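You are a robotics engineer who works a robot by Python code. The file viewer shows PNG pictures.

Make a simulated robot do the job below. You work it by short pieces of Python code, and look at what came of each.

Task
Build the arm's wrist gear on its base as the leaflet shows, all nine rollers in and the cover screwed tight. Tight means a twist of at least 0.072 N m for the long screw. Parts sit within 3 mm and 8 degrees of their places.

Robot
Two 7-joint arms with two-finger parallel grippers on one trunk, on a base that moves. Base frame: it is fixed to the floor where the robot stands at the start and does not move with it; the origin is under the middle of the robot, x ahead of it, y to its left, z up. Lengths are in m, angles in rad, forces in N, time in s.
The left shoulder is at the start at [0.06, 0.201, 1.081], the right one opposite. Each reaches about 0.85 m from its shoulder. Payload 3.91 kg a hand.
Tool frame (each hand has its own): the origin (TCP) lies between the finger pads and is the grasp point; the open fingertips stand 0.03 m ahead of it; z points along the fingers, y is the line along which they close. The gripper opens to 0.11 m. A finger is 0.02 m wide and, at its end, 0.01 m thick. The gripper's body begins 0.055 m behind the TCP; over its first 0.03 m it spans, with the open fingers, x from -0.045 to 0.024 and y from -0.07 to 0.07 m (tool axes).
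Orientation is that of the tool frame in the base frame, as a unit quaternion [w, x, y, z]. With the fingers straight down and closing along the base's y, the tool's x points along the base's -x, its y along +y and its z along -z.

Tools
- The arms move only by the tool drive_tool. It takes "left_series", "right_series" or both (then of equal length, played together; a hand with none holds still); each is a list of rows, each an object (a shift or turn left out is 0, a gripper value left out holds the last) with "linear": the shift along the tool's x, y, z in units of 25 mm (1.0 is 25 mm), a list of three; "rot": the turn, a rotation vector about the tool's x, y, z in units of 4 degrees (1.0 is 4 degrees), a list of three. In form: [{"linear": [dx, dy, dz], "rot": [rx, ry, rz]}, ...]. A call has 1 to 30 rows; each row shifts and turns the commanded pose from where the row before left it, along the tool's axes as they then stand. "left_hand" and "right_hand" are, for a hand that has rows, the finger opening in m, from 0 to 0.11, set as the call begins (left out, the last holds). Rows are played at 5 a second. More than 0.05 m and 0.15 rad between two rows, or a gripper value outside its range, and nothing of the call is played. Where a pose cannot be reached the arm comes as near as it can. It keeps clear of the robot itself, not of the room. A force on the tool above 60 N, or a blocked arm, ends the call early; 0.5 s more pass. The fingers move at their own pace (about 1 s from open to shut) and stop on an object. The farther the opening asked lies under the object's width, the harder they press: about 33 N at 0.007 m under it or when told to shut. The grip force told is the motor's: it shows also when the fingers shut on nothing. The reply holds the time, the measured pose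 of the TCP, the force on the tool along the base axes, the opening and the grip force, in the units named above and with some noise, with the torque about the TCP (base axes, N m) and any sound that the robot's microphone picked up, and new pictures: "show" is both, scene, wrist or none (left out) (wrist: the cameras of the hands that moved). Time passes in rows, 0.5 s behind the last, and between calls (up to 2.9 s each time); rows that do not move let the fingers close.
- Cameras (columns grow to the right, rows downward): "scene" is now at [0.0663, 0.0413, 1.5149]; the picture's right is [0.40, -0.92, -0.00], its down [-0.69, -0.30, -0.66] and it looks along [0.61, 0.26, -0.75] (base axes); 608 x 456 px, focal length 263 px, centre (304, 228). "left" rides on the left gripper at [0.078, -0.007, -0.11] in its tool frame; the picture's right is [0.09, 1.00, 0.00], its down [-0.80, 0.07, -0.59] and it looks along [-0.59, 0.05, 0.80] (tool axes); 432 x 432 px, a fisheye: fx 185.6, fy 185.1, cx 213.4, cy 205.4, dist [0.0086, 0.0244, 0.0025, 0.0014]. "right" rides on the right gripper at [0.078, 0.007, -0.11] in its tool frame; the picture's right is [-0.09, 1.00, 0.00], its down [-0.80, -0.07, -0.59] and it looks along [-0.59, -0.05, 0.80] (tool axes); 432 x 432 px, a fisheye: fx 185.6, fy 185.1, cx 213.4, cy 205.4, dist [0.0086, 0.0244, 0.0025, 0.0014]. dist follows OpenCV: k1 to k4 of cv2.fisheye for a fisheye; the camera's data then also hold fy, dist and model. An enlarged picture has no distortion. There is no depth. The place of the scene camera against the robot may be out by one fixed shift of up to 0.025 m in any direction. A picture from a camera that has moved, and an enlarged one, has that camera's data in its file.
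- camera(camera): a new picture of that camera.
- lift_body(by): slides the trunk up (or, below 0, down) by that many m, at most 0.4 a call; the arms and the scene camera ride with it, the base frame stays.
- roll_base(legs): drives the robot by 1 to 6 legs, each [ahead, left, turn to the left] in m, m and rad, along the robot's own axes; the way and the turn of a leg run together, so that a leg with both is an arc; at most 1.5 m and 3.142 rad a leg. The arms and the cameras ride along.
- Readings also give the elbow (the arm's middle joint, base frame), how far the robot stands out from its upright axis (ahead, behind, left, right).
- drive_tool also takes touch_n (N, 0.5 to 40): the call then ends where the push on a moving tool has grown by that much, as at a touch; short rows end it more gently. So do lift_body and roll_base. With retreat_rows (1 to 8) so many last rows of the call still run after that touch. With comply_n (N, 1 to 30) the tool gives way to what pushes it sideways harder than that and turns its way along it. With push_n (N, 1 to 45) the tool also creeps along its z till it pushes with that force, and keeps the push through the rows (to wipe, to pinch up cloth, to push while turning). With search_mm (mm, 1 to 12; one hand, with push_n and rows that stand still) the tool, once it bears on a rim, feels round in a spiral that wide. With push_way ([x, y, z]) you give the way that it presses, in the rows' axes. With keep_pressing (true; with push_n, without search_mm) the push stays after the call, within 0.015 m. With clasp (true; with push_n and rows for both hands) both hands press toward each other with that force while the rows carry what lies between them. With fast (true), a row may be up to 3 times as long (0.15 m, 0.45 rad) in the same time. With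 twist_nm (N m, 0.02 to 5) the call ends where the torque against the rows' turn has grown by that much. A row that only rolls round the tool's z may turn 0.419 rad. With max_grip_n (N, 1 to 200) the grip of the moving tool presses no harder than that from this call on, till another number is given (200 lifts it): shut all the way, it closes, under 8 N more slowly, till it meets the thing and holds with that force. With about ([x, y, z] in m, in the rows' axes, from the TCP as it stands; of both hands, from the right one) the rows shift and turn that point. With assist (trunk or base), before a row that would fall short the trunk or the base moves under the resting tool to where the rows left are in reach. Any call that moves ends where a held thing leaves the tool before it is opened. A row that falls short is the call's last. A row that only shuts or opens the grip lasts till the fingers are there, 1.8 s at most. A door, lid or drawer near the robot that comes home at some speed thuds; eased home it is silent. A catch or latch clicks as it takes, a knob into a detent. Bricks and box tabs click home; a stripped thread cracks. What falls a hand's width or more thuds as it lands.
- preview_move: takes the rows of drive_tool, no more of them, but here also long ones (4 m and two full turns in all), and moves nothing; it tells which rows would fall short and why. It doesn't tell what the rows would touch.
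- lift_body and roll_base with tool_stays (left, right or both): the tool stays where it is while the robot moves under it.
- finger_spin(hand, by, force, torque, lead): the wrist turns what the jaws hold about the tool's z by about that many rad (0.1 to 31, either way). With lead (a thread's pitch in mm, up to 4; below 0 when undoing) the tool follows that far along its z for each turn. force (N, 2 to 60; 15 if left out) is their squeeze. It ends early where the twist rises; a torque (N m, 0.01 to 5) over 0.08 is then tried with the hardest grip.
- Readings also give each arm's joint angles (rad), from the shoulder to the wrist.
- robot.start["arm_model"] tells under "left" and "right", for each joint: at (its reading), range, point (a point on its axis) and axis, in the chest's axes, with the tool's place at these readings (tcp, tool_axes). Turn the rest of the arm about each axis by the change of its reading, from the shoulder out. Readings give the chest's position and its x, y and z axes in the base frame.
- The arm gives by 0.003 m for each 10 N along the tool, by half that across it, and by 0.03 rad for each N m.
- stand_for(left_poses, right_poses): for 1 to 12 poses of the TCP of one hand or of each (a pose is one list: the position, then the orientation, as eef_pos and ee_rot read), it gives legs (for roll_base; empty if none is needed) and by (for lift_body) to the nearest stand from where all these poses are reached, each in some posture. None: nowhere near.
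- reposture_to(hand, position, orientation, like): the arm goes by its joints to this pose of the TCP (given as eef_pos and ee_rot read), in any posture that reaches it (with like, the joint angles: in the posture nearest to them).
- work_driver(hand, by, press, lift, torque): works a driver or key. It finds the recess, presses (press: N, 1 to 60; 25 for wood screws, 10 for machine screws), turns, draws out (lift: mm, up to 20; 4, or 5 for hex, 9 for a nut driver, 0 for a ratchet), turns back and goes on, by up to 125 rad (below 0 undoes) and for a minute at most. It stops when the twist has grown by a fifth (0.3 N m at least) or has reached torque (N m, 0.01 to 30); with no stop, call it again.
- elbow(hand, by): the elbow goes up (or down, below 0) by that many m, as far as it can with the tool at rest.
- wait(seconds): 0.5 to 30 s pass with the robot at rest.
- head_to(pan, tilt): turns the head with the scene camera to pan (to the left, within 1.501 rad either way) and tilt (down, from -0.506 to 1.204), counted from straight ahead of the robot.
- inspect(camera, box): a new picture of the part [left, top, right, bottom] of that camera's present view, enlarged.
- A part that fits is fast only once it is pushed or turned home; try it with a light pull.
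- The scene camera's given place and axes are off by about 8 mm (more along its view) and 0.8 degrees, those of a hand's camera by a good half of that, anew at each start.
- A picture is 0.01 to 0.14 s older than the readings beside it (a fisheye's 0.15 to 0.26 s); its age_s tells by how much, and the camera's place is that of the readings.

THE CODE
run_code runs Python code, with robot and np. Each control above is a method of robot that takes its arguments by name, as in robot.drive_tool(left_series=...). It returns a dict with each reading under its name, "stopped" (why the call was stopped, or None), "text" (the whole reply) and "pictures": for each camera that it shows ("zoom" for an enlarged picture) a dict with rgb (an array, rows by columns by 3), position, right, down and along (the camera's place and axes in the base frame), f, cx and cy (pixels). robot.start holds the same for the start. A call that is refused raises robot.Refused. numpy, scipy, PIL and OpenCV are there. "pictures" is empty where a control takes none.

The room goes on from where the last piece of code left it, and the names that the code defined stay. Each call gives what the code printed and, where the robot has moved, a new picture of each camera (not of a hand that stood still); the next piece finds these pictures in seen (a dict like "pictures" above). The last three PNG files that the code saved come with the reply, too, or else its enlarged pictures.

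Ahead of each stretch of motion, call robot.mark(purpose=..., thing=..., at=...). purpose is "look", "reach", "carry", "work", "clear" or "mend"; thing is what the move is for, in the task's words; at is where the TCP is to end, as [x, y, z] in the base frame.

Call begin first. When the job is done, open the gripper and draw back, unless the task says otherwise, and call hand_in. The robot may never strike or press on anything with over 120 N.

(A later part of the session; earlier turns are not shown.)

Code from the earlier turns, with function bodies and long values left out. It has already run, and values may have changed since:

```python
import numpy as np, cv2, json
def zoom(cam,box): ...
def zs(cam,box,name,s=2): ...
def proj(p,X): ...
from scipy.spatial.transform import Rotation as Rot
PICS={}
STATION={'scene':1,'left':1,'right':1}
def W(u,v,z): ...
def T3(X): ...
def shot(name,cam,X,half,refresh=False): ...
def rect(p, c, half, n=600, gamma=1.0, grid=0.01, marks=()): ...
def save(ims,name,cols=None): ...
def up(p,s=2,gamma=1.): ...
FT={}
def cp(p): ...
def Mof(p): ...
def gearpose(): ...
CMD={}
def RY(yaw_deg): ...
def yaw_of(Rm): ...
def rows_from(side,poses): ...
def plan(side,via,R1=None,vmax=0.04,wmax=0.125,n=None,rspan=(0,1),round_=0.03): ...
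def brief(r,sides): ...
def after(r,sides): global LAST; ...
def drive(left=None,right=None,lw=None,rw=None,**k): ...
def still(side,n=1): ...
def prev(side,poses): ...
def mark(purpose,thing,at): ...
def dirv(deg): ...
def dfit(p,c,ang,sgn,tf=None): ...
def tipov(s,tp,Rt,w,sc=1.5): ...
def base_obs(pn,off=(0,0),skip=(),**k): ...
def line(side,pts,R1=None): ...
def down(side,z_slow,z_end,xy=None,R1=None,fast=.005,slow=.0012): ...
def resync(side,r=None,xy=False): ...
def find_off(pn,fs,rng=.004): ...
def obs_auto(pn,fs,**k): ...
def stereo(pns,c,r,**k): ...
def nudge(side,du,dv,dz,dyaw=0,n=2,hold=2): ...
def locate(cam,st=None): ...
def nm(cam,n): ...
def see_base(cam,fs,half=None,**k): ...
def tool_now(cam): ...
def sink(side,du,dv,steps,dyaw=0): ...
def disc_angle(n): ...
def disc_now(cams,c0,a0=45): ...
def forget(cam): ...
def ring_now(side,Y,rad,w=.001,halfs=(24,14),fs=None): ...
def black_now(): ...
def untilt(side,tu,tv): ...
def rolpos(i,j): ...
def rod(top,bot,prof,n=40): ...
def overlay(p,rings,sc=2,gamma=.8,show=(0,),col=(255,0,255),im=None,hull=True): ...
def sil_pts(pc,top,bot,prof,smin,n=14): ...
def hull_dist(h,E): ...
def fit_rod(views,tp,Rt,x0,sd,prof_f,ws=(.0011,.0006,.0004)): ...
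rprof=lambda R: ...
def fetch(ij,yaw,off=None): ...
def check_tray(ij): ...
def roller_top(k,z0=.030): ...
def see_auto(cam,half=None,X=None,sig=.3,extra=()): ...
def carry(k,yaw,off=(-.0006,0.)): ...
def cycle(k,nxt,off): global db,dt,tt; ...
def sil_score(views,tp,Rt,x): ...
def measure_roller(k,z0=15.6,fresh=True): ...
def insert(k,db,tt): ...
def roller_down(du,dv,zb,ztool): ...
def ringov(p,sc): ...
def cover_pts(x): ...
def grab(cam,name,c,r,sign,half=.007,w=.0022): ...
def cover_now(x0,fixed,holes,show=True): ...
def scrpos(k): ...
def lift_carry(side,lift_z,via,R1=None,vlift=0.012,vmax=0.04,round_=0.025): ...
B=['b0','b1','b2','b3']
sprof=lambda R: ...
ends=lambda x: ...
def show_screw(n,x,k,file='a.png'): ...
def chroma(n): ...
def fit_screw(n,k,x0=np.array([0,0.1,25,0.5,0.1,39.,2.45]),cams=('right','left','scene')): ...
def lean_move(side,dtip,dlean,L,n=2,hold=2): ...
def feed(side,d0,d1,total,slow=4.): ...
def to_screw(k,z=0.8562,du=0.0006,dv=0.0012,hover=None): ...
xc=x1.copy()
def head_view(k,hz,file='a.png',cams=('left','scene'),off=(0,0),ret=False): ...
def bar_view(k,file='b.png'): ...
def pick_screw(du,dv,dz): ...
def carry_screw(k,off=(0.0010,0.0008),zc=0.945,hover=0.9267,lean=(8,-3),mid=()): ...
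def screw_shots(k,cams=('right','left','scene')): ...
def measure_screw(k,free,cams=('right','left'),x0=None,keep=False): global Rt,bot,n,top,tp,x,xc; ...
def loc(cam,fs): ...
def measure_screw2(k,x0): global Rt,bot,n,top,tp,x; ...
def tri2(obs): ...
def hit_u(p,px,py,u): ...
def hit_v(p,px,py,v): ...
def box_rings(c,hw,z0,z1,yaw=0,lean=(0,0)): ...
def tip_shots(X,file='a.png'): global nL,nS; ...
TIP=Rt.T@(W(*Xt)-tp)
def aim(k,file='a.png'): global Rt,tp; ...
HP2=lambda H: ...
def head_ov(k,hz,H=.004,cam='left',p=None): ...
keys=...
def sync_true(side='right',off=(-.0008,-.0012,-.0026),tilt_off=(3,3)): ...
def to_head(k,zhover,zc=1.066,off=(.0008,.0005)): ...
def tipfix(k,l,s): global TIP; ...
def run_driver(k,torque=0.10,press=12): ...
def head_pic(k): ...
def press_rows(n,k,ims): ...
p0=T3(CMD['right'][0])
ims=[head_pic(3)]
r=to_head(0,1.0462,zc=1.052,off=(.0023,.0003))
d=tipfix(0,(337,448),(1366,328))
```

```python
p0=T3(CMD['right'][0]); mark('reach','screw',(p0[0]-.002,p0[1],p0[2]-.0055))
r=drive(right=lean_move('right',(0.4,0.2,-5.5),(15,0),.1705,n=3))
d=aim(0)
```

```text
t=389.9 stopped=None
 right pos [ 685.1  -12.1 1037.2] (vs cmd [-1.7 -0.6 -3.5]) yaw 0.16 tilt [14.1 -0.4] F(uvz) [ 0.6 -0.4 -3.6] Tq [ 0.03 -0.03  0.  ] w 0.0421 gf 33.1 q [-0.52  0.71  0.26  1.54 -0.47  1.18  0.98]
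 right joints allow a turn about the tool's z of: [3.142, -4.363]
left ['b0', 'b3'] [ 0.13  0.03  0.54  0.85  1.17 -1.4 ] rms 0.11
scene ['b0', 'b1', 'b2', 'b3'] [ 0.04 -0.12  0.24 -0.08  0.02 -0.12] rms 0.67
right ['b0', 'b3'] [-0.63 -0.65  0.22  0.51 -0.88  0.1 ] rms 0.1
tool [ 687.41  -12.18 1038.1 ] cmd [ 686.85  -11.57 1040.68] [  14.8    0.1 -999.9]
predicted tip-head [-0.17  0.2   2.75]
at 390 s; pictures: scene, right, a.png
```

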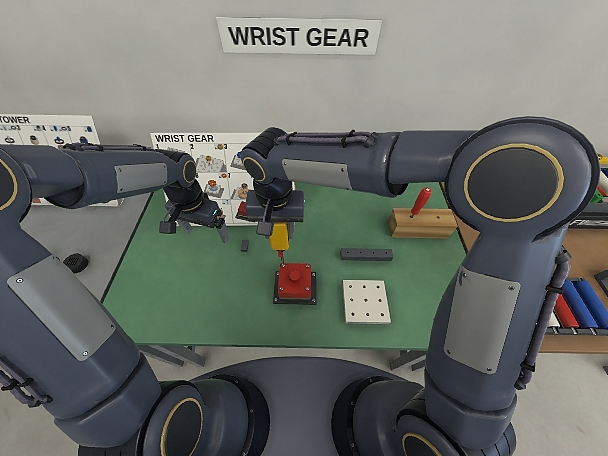

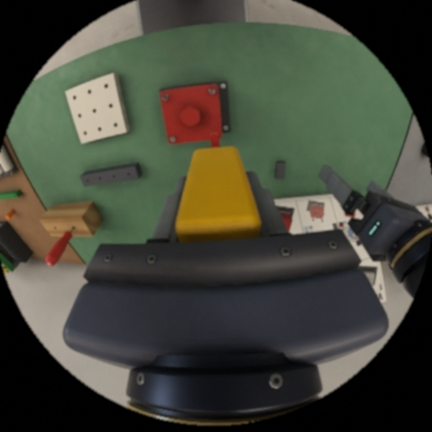

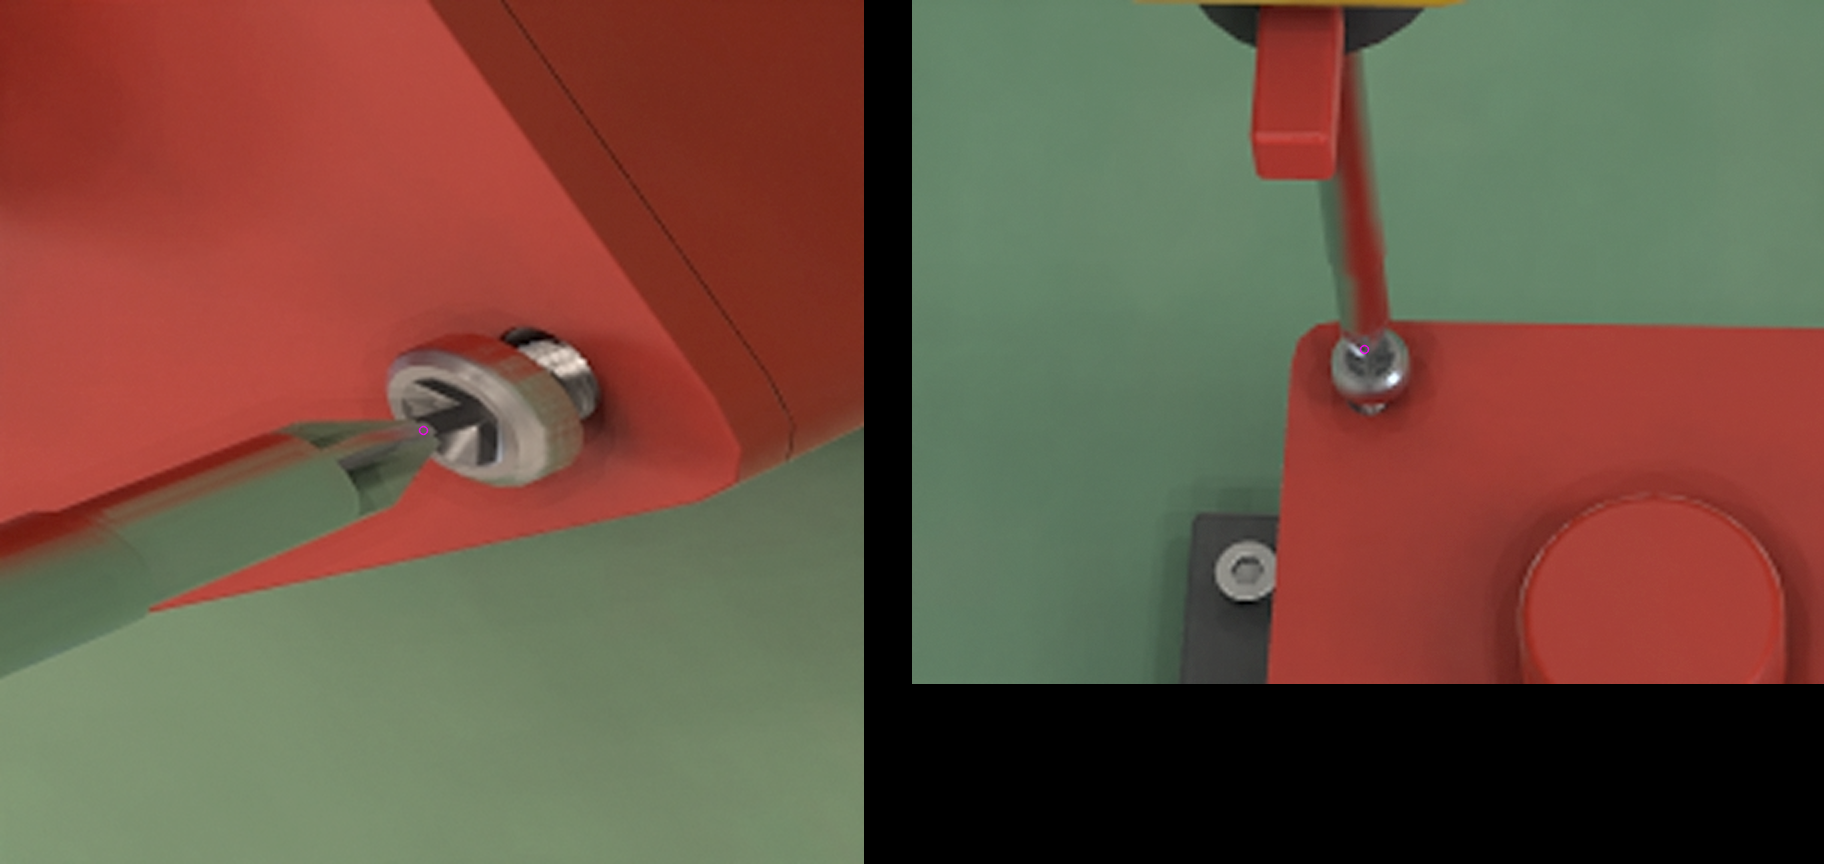

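```python
p0=T3(CMD['right'][0]); mark('work','screw',(p0[0],p0[1],1.029))
ims=[head_pic(0)]
r=press_rows(14,0,ims); r=press_rows(3,0,ims); r=press_rows(3,0,ims)
save(ims,'a.png',4)
```

```text
t=392.9 stopped=None
 right pos [ 685.9  -10.1 1031.1] (vs cmd [-1.   1.5 -9.6]) yaw 0.16 tilt [12.2 -0.1] F(uvz) [-1.3 -0.5  7.2] Tq [-0.11  0.13  0.01] w 0.0421 gf 33.0 q [-0.52  0.73  0.25  1.55 -0.48  1.16  0.98]
 right joints allow a turn about the tool's z of: [3.142, -4.363]
t=395.2 stopped=None
 right pos [ 686.   -10.4 1028. ] (vs cmd [ -0.9   1.2 -12.7]) yaw 0.16 tilt [14.1 -0.4] F(uvz) [-0.4 -1.   7.6] Tq [-0.14  0.1   0.02] w 0.0421 gf 33.2 q [-0.52  0.73  0.25  1.55 -0.48  1.16  0.99]
 right joints allow a turn about the tool's z of: [3.142, -4.363]
t=397.4 stopped=None
 right pos [ 686.   -10.3 1028.2] (vs cmd [ -0.9   1.3 -12.5]) yaw 0.27 tilt [13.8 -2.4] F(uvz) [-0.1  0.   7.9] Tq [-0.14  0.05  0.01] w 0.0421 gf 33.3 q [-0.52  0.73  0.25  1.55 -0.48  1.16  0.99]
 right joints allow a turn about the tool's z of: [3.142, -4.363]
at 399 s; pictures: scene, right, a.png
```

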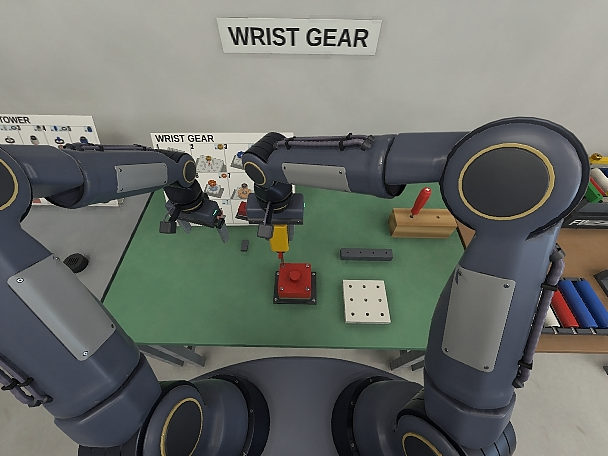

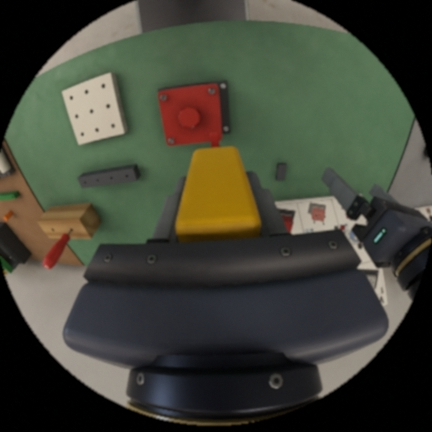

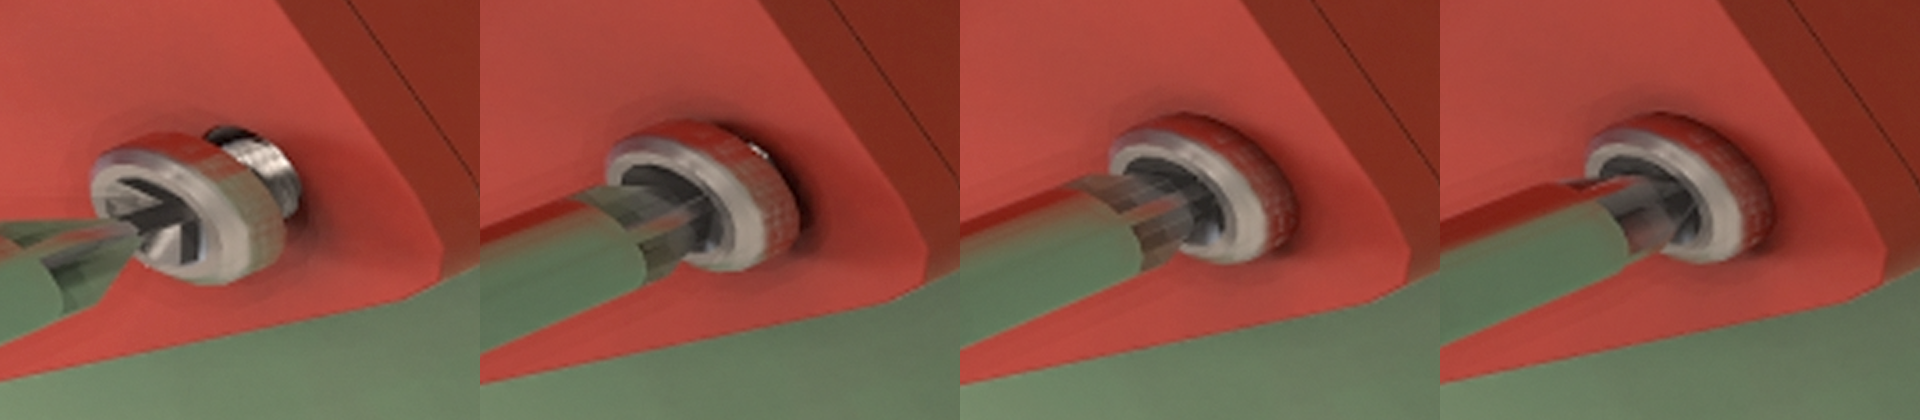

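```python
def head_pic2(k):
    h=cover_pts(xc)[k]; return up(shot('t','left',W(*(h+[0,0,.004])),3),3,.6)[400:850,400:900].copy()
ims=[head_pic2(0)]
for i in range(3):
    r=robot.wait(seconds=0.5); after(r,['right']); ims.append(head_pic2(0))
    ex=[q for q in r if q not in keys and q!='pictures' and 'still pressing' not in q]
    if ex: print({q:r[q] for q in ex})
save(ims,'a.png',2)
```

```text
t=401.7 stopped=None
 right pos [ 686.1  -10.7 1027.7] (vs cmd [ -0.8   0.9 -13. ]) yaw 0.16 tilt [18.4  0.9] F(uvz) [1.3 0.2 9.5] Tq [0.59 0.16 0.02] w 0.0421 gf 32.9 q [-0.52  0.73  0.25  1.56 -0.48  1.15  0.99]
t=403.7 stopped=None
 right pos [ 686.   -10.8 1027.5] (vs cmd [ -0.8   0.8 -13.2]) yaw 0.16 tilt [18.8  2.9] F(uvz) [-2.8  0.  24.6] Tq [-0.15  0.87 -0.12] w 0.0421 gf 32.6 q [-0.52  0.73  0.25  1.56 -0.48  1.15  0.99]
t=405.7 stopped=None
 right pos [ 686.6  -12.1 1028.1] (vs cmd [ -0.2  -0.6 -12.6]) yaw 0.27 tilt [18.8  2.9] F(uvz) [-0.6  0.2  7.7] Tq [ 0.01 -0.08  0.14] w 0.0421 gf 33.2 q [-0.52  0.73  0.25  1.56 -0.48  1.14  0.99]
at 407 s; pictures: scene, a.png
```

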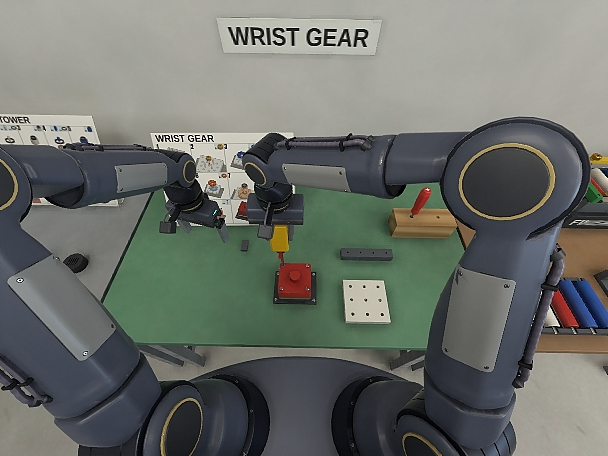

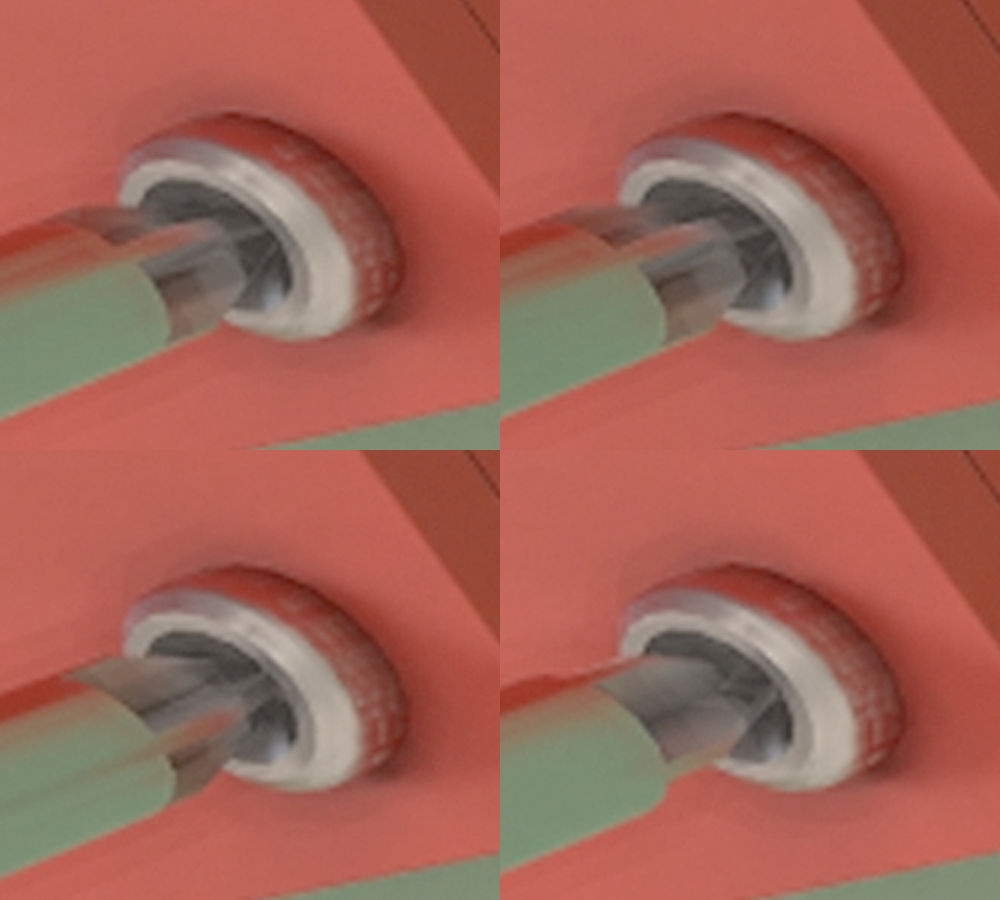

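```python
CMD['right']=(np.r_[CMD['right'][0][:2],1.0275],CMD['right'][1])
def to_head(k,zhover,zc=1.066,off=(.0008,.0005)):
    p0=T3(CMD['right'][0]); h=FT['c%d'%k]; tg=(h[0]+off[0],h[1]+off[1],zhover)
    mark('carry','electric screwdriver',tg)
    ps=lift_carry('right',p0[2]+.012,[(p0[0],p0[1],zc),(tg[0],tg[1],zc),tg],round_=0.012,vmax=.03)
    return drive(right=ps+[ps[-1]]*2)
r=to_head(2,1.0425,zc=1.062,off=(.0004,.0005))
d=aim(2)
save([head_pic(k) for k in (0,1,3)],'b.png')
```

```text
t=410.2 stopped=None
 right pos [ 617.1  -82.  1040.5] (vs cmd [-1.  -1.7 -2. ]) yaw 0.04 tilt [14.1 -0.4] F(uvz) [-0.1  0.  -3. ] Tq [ 0.01 -0.07  0.02] w 0.0421 gf 32.9 q [-0.47  0.45  0.26  1.9  -0.44  1.07  0.99]
 right joints allow a turn about the tool's z of: [3.316, -4.538]
left ['b0', 'b3'] [ 0.23  0.08  0.58  0.88  1.34 -1.52] rms 0.12
scene ['b0', 'b2', 'b3'] [-0.01 -0.08  0.21 -0.08 -0.04 -0.29] rms 0.75
right ['b2', 'b3'] [-0.15  0.15 -0.53  0.1  -0.2   0.33] rms 0.07
tool [ 618.07  -82.02 1040.67] cmd [ 618.09  -80.35 1042.5 ] [  15.8   -0.6 -999.9]
predicted tip-head [-0.33 -0.99  5.3 ]
at 410 s; pictures: scene, right, a.png, b.png
```

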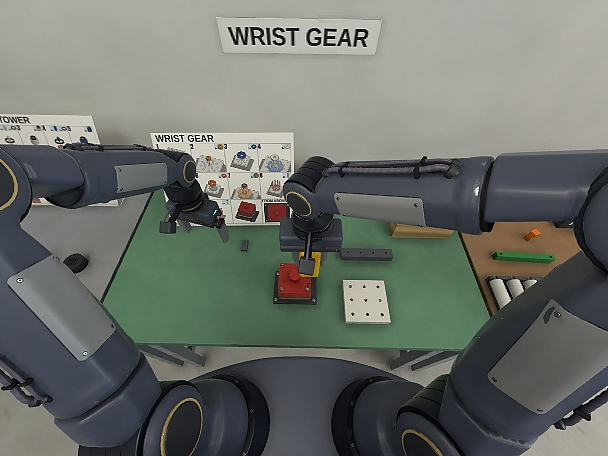

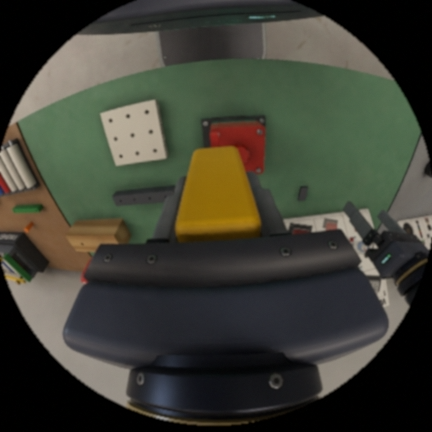

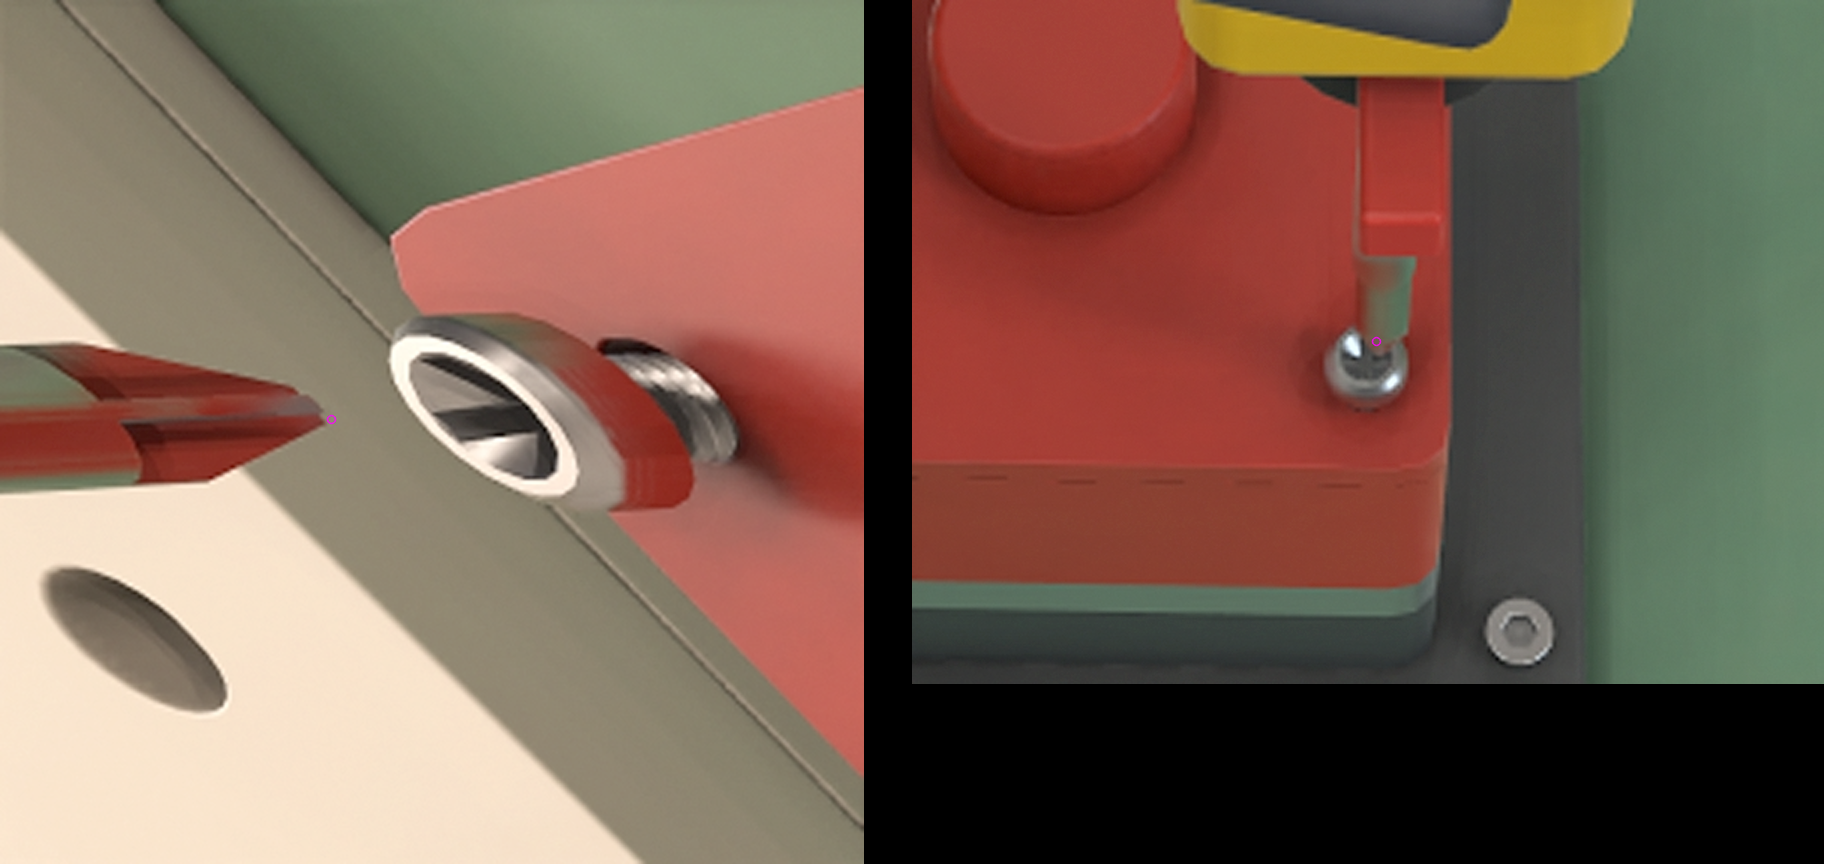

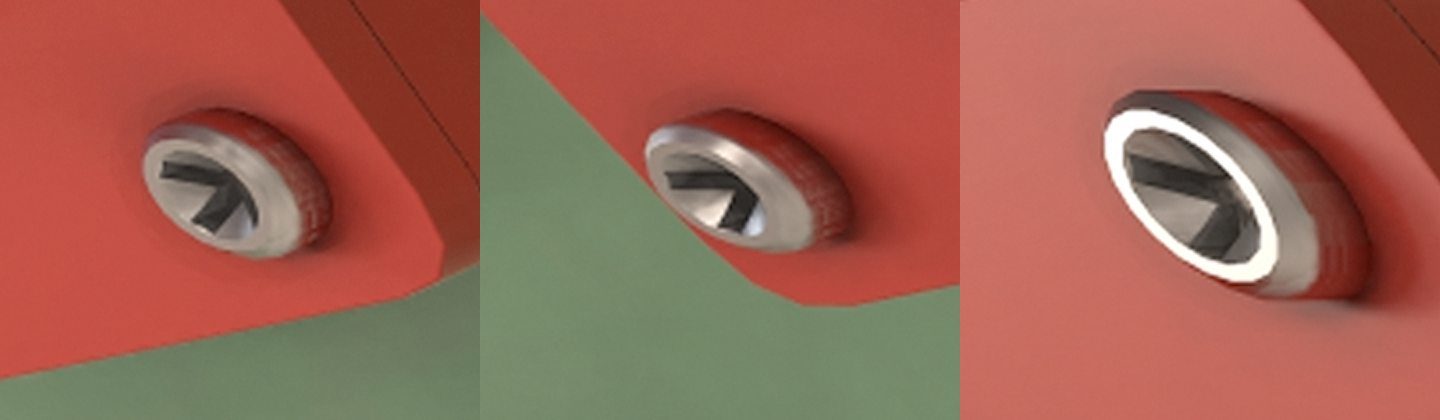

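```python
d=tipfix(2,(311,403),(1380,349))
p0=T3(CMD['right'][0]); mark('reach','screw',(p0[0],p0[1],p0[2]-.003))
r=drive(right=nudge('right',-d[0]*.7,-d[1]*.65,-.003,n=2,hold=2))
d=aim(2,'b.png')
if np.hypot(*d[:2])<.0011:
    p0=T3(CMD['right'][0]); mark('work','screw',(p0[0],p0[1],1.029))
    def head_pic2(k):
        h=cover_pts(xc)[k]; return up(shot('t','left',W(*(h+[0,0,.004])),3),3,.6)[350:900,380:1000].copy()
    ims=[]
    for nrow in (30,8,3):
        r=drive(right=still('right',nrow),push_n=12,keep_pressing=True); ims.append(head_pic2(2))
        ex=[q for q in r if q not in keys and q!='pictures' and 'still pressing' not in q]
        if ex: print({q:r[q] for q in ex})
    save(ims,'a.png',3)
```

```text
tip-head [-1.13 -1.41  5.15] [0. 0.] tip in tool frame [  4.2   -0.13 170.67]
t=411.1 stopped=None
 right pos [ 619.3  -80.  1035.8] (vs cmd [ 0.4 -0.6 -3.7]) yaw 0.04 tilt [14.1 -0.4] F(uvz) [ 0.4  0.3 -3.1] Tq [ 0.04 -0.   -0.01] w 0.0421 gf 32.7 q [-0.48  0.46  0.26  1.91 -0.44  1.06  0.99]
 right joints allow a turn about the tool's z of: [3.316, -4.538]
left ['b0', 'b3'] [ 0.16  0.03  0.47  0.83  1.12 -1.32] rms 0.11
scene ['b0', 'b2', 'b3'] [-0.02 -0.11  0.21 -0.03 -0.04 -0.26] rms 0.73
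right ['b2', 'b3'] [-0.46 -0.47 -0.43  0.6  -0.37 -0.22] rms 0.02
tool [ 618.24  -80.07 1037.33] cmd [ 618.88  -79.44 1039.5 ] [  16.3    1.6 -999.9]
predicted tip-head [-0.87  0.91  1.81]
at 411 s; pictures: scene, right, b.png
```

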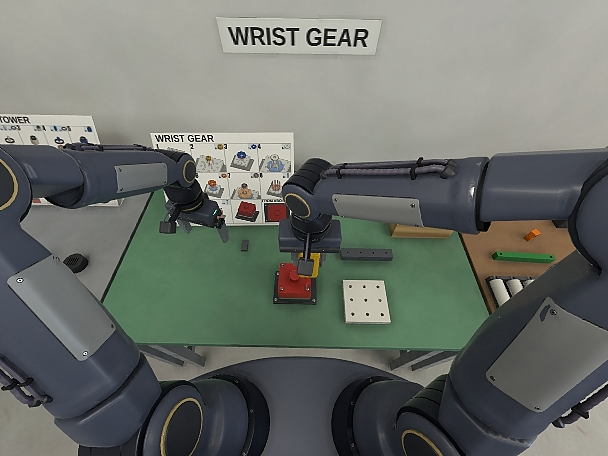

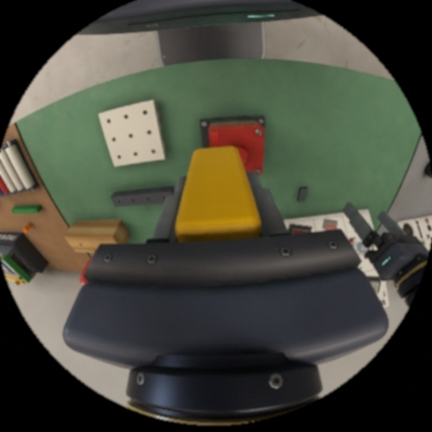

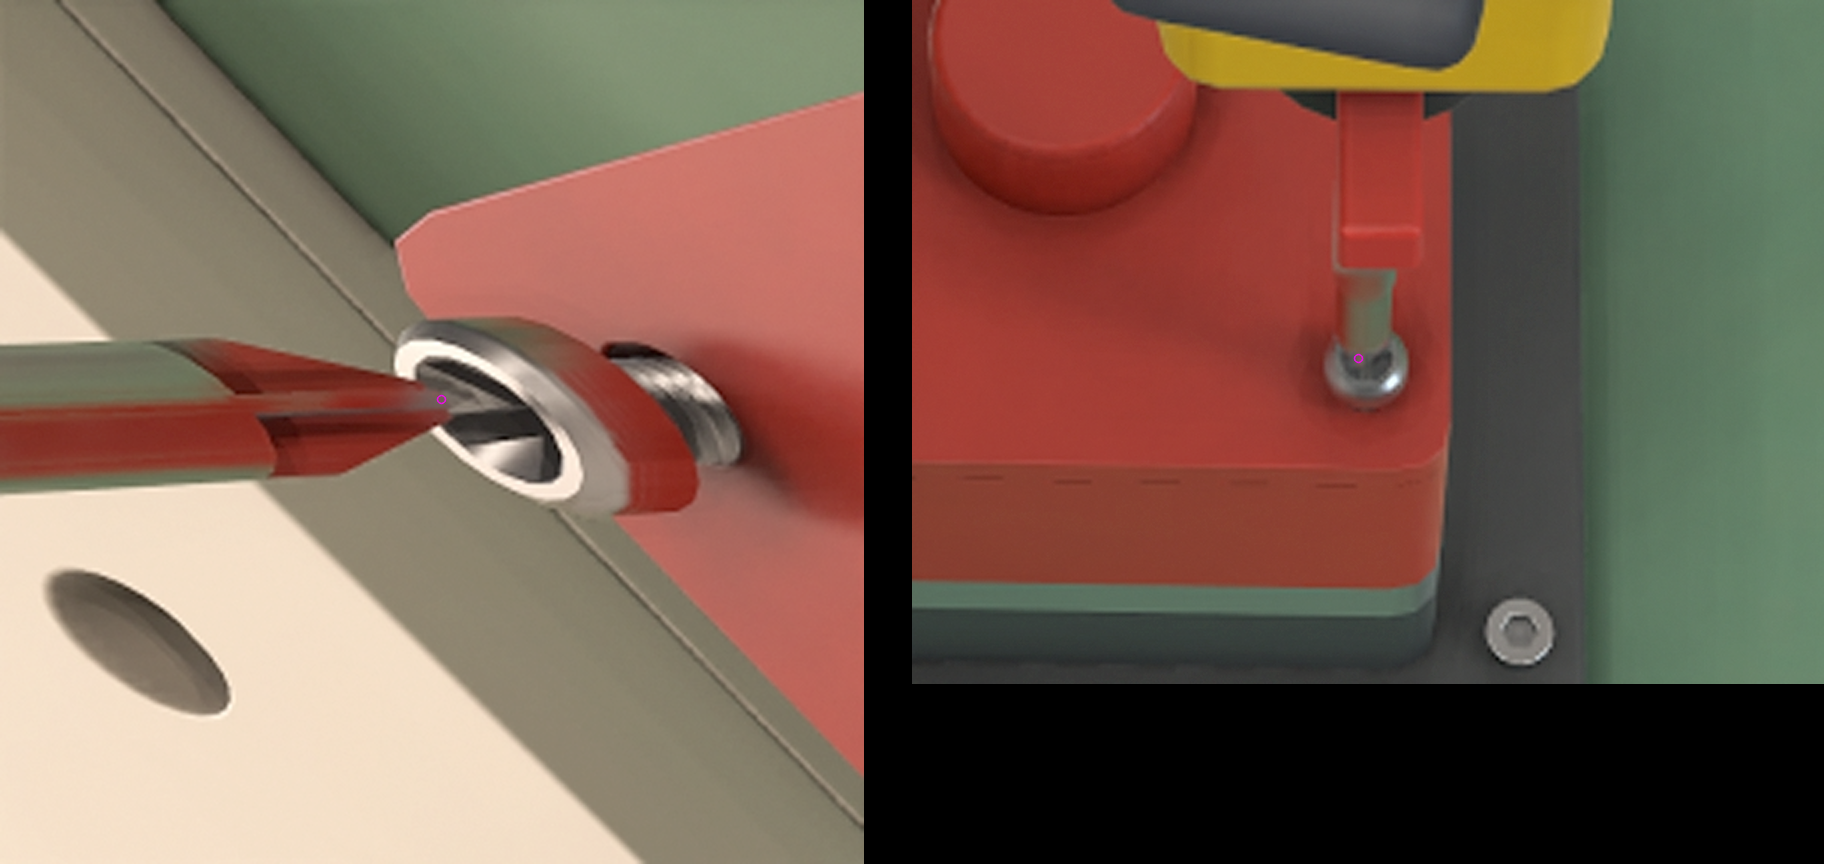

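```python
p0=T3(CMD['right'][0]); mark('work','screw',(p0[0],p0[1],1.029))
def head_pic2(k):
    h=cover_pts(xc)[k]; return up(shot('t','left',W(*(h+[0,0,.004])),3),3,.6)[350:900,380:1000].copy()
ims=[]
for i,nrow in enumerate((30,8,3)):
    ps=nudge('right',.0005,-.0003,0,n=1,hold=nrow-1) if i==0 else still('right',nrow)
    r=drive(right=ps,push_n=12,keep_pressing=True); ims.append(head_pic2(2))
    ex=[q for q in r if q not in keys and q!='pictures' and 'still pressing' not in q]
    if ex: print({q:r[q] for q in ex})
save(ims,'a.png',3)
```

```text
t=417.3 stopped=None
 right pos [ 619.6  -79.6 1026.7] (vs cmd [  0.2   0.1 -12.8]) yaw 0.16 tilt [13.8 -2.4] F(uvz) [ 0.3 -0.5  7.3] Tq [-0.09  0.07  0.14] w 0.0421 gf 33.3 q [-0.47  0.48  0.25  1.91 -0.45  1.04  1.  ]
 right joints allow a turn about the tool's z of: [3.316, -4.538]
t=420.8 stopped=None
 right pos [ 619.9  -79.7 1026.3] (vs cmd [  0.5   0.  -13.2]) yaw 0.16 tilt [14.1 -0.4] F(uvz) [ 0.2 -0.2  6.3] Tq [-0.13  0.03  0.09] w 0.0421 gf 32.8 q [-0.47  0.48  0.25  1.92 -0.45  1.04  1.  ]
 right joints allow a turn about the tool's z of: [3.316, -4.538]
t=423.1 stopped=None
 right pos [ 620.   -80.2 1026.5] (vs cmd [  0.6  -0.4 -13. ]) yaw 0.16 tilt [16.1 -0.7] F(uvz) [-0.  -0.6  7.8] Tq [-0.07  0.01  0.13] w 0.0421 gf 32.8 q [-0.47  0.48  0.25  1.92 -0.46  1.04  1.  ]
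 right joints allow a turn about the tool's z of: [3.316, -4.538]
at 424 s; pictures: scene, right, a.png
```

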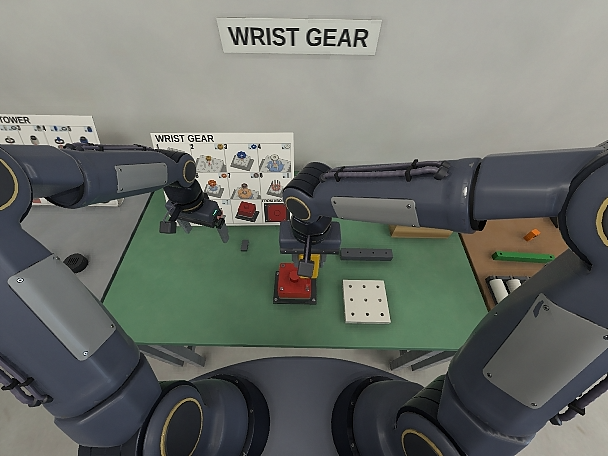

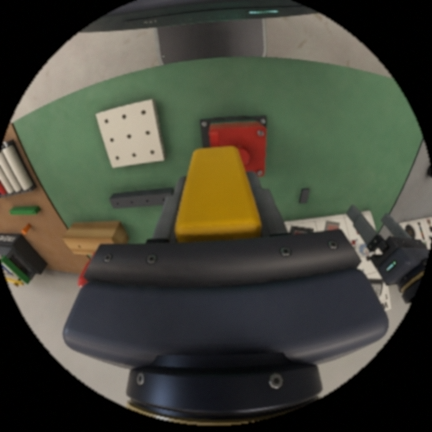

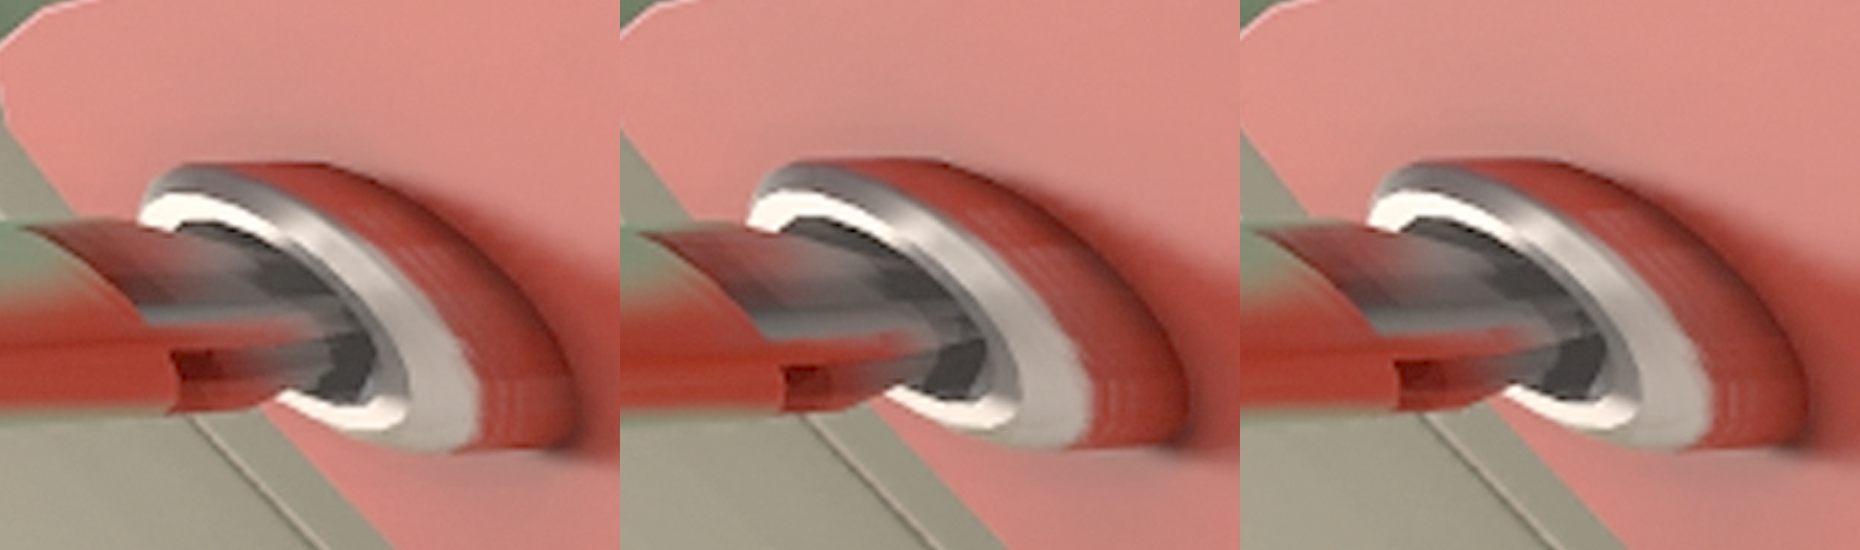

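```python
CMD['right']=(np.r_[CMD['right'][0][:2],1.026],CMD['right'][1])
p0=T3(CMD['right'][0]); mark('clear','screw',(p0[0],p0[1],1.055))
ps=plan('right',[(p0[0],p0[1],1.055)],vmax=.012); r=drive(right=ps+[ps[-1]])
loc('left',['b0','b3']); loc('scene',B); loc('right',B)
ims=[]; ims2=[]
for k in range(4):
    c=np.r_[FT['c%d'%k][:2],.8570+.0039]; pn=nm('left','f%d'%k); p=shot(pn,'left',W(*c),3)
    ims.append(head_ov(k,.0039,.0039,p=p)[230:650,200:680]); 
    ims2.append(rect(p,c-[0,0,.0003],.006,480,gamma=.7,grid=0))
save(ims+ims2,'a.png',4)
ims=[]
for k in range(4):
    c=np.r_[FT['c%d'%k][:2],.8570+.0039]; pn=nm('scene','f%d'%k); p=shot(pn,'scene',W(*c),3); ims.append(rect(p,c,.006,480,gamma=.7,grid=0))
save(ims,'b.png',4)
```

```text
t=426.4 stopped=None
 right pos [ 619.5  -80.5 1053.4] (vs cmd [ 0.1 -0.8 -1.6]) yaw 0.04 tilt [14.1 -0.4] F(uvz) [-0.2 -0.5 -3.1] Tq [ 0.   -0.02  0.  ] w 0.0421 gf 33.0 q [-0.48  0.44  0.26  1.87 -0.42  1.12  0.97]
 right joints allow a turn about the tool's z of: [2.793, -4.712]
left ['b0', 'b3'] [ 0.22  0.02  0.33  0.97  1.14 -1.4 ] rms 0.11
scene ['b0', 'b2', 'b3'] [-0.03 -0.09  0.17 -0.05 -0.08 -0.32] rms 0.71
right ['b2', 'b3'] [-0.79 -2.88  1.38  1.19 -0.99 -0.63] rms 0.19
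at 426 s; pictures: scene, right, a.png, b.png
```

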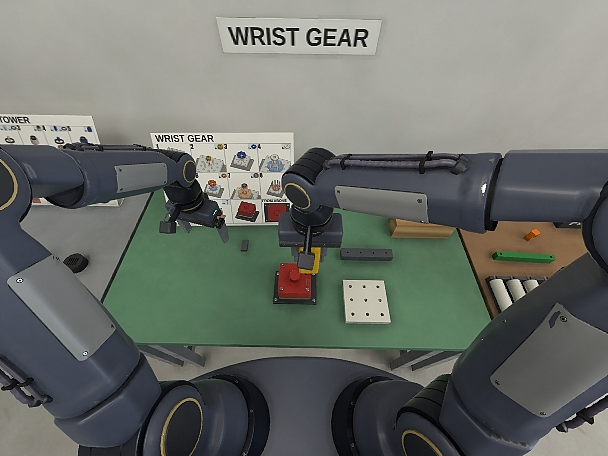

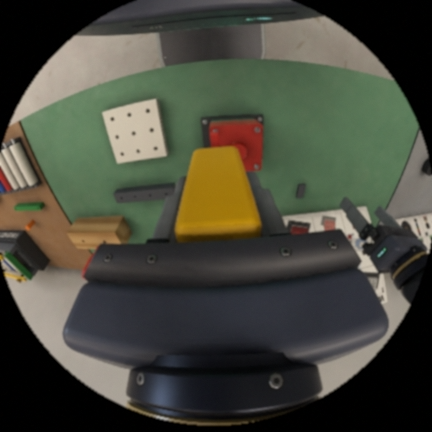

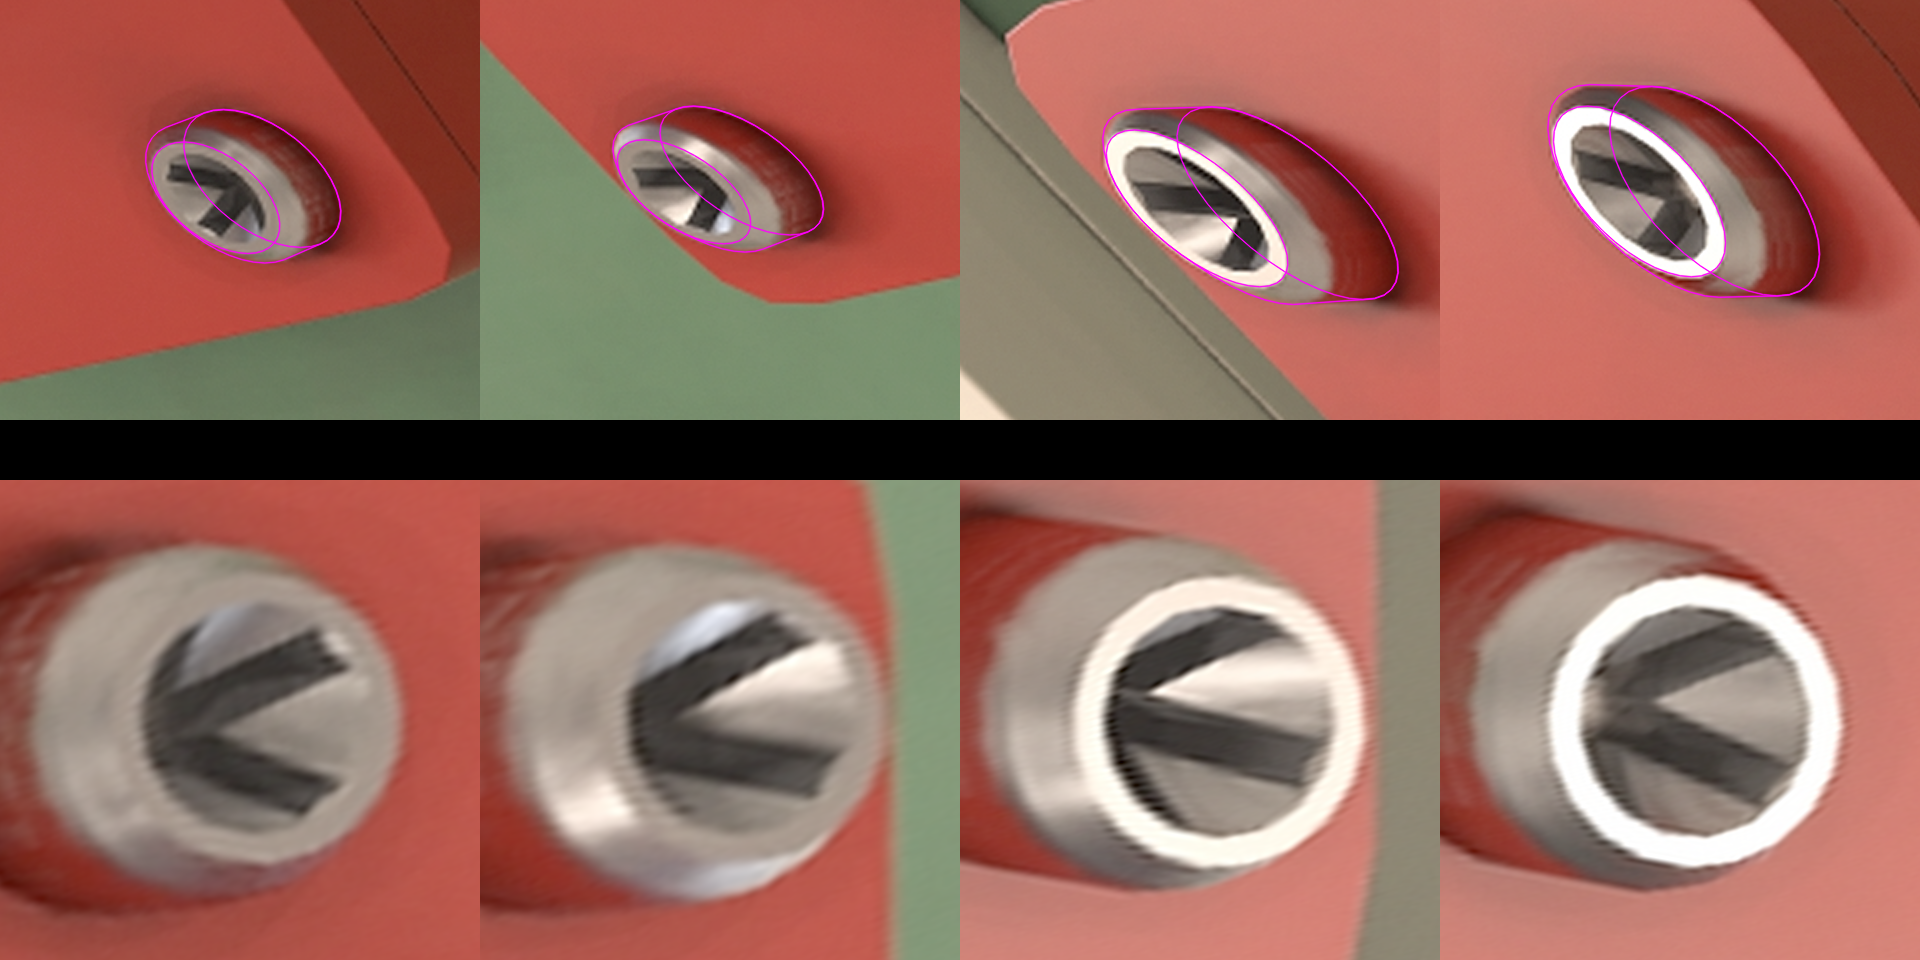

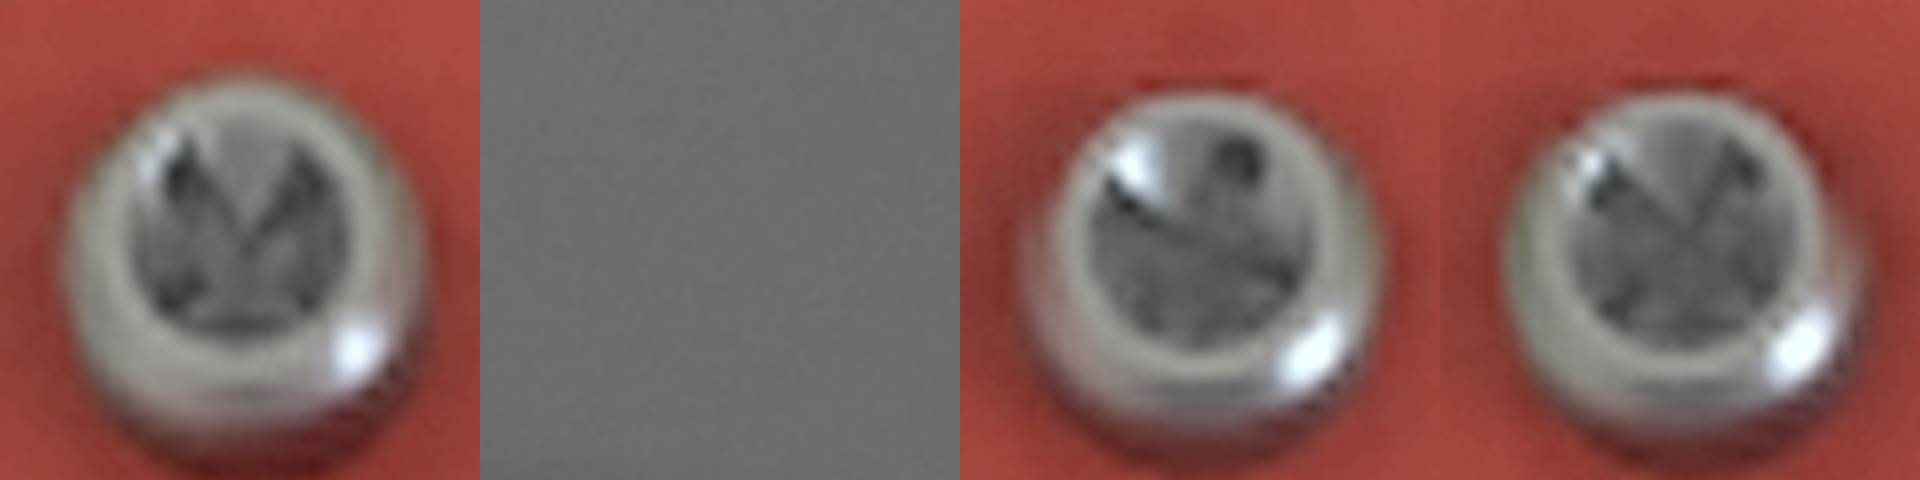

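```python
tp,Rt=tool_now('right'); t=tp+Rt@TIP; a,b=tip_shots(t); ims=[]
for p,s in ((a,2),(b,1.5)):
    im=up(p,s,.8); q=proj(cp(p),t)*s; cv2.circle(im,(int(q[0]),int(q[1])),4,(255,0,255),1,cv2.LINE_AA); ims.append(im)
save(ims,'b.png')
p0=T3(CMD['right'][0]); tg=(0.8733,-0.4986,1.034)
z=W(.020,0,-1); z/=np.linalg.norm(z); R1=Rot.from_rotvec(np.cross([0,0,-1.],z)).as_matrix()@RY(0)
ps=plan('right',[(0.64,-0.15,1.062),(0.76,-0.475,1.062),(tg[0],tg[1],1.06),tg],R1,round_=.04); ps+=[ps[-1]]*2
prev('right',ps)
mark('carry','electric screwdriver',(tg[0],tg[1],0.963))
r=drive(right=ps)
tp,Rt=tool_now('right'); t=tp+Rt@TIP; HOLE=np.array([.8717,-.5002,.8535]); print('tool',(T3(tp)*1e3).round(2),(T3(Rt[:,2])*1e3).round(1),'tip-hole',((T3(t)-HOLE)*1e3).round(2))
p=shot('holeS','scene',W(*HOLE)+[0,0,.01],12); im=up(p,2,.8)
for X,col in ((t,(255,0,255)),(W(*HOLE),(0,255,255)),(np.r_[t[:2],HOLE[2]],(255,255,0))):
    q=proj(cp(p),X)*2; cv2.circle(im,(int(q[0]),int(q[1])),4,col,1,cv2.LINE_AA)
save(im,'a.png')
PICS['drvF']=dict(zoom('right',[150,90,330,200]),cam='right',st=STATION['right']); save(up(PICS['drvF'],2),'c.png')
```

```text
19 every row is in reach
t=431.1 stopped=None
 right pos [ 873.2 -498.8 1031.6] (vs cmd [-0.1 -0.2 -2.4]) yaw 0.16 tilt [19.1  4.8] F(uvz) [-0.2  1.1 -3.3] Tq [-0.03 -0.04 -0.01] w 0.0421 gf 33.4 q [ 0.29  0.83 -0.03  0.75 -0.3   1.44 -0.28]
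 right joints allow a turn about the tool's z of: [3.491, -2.793]
tool [ 874.59 -499.75 1031.71] [  20.8    5.3 -999.8] tip-hole [2.25 1.21 7.49]
at 431 s; pictures: scene, right, b.png, a.png, c.png
```

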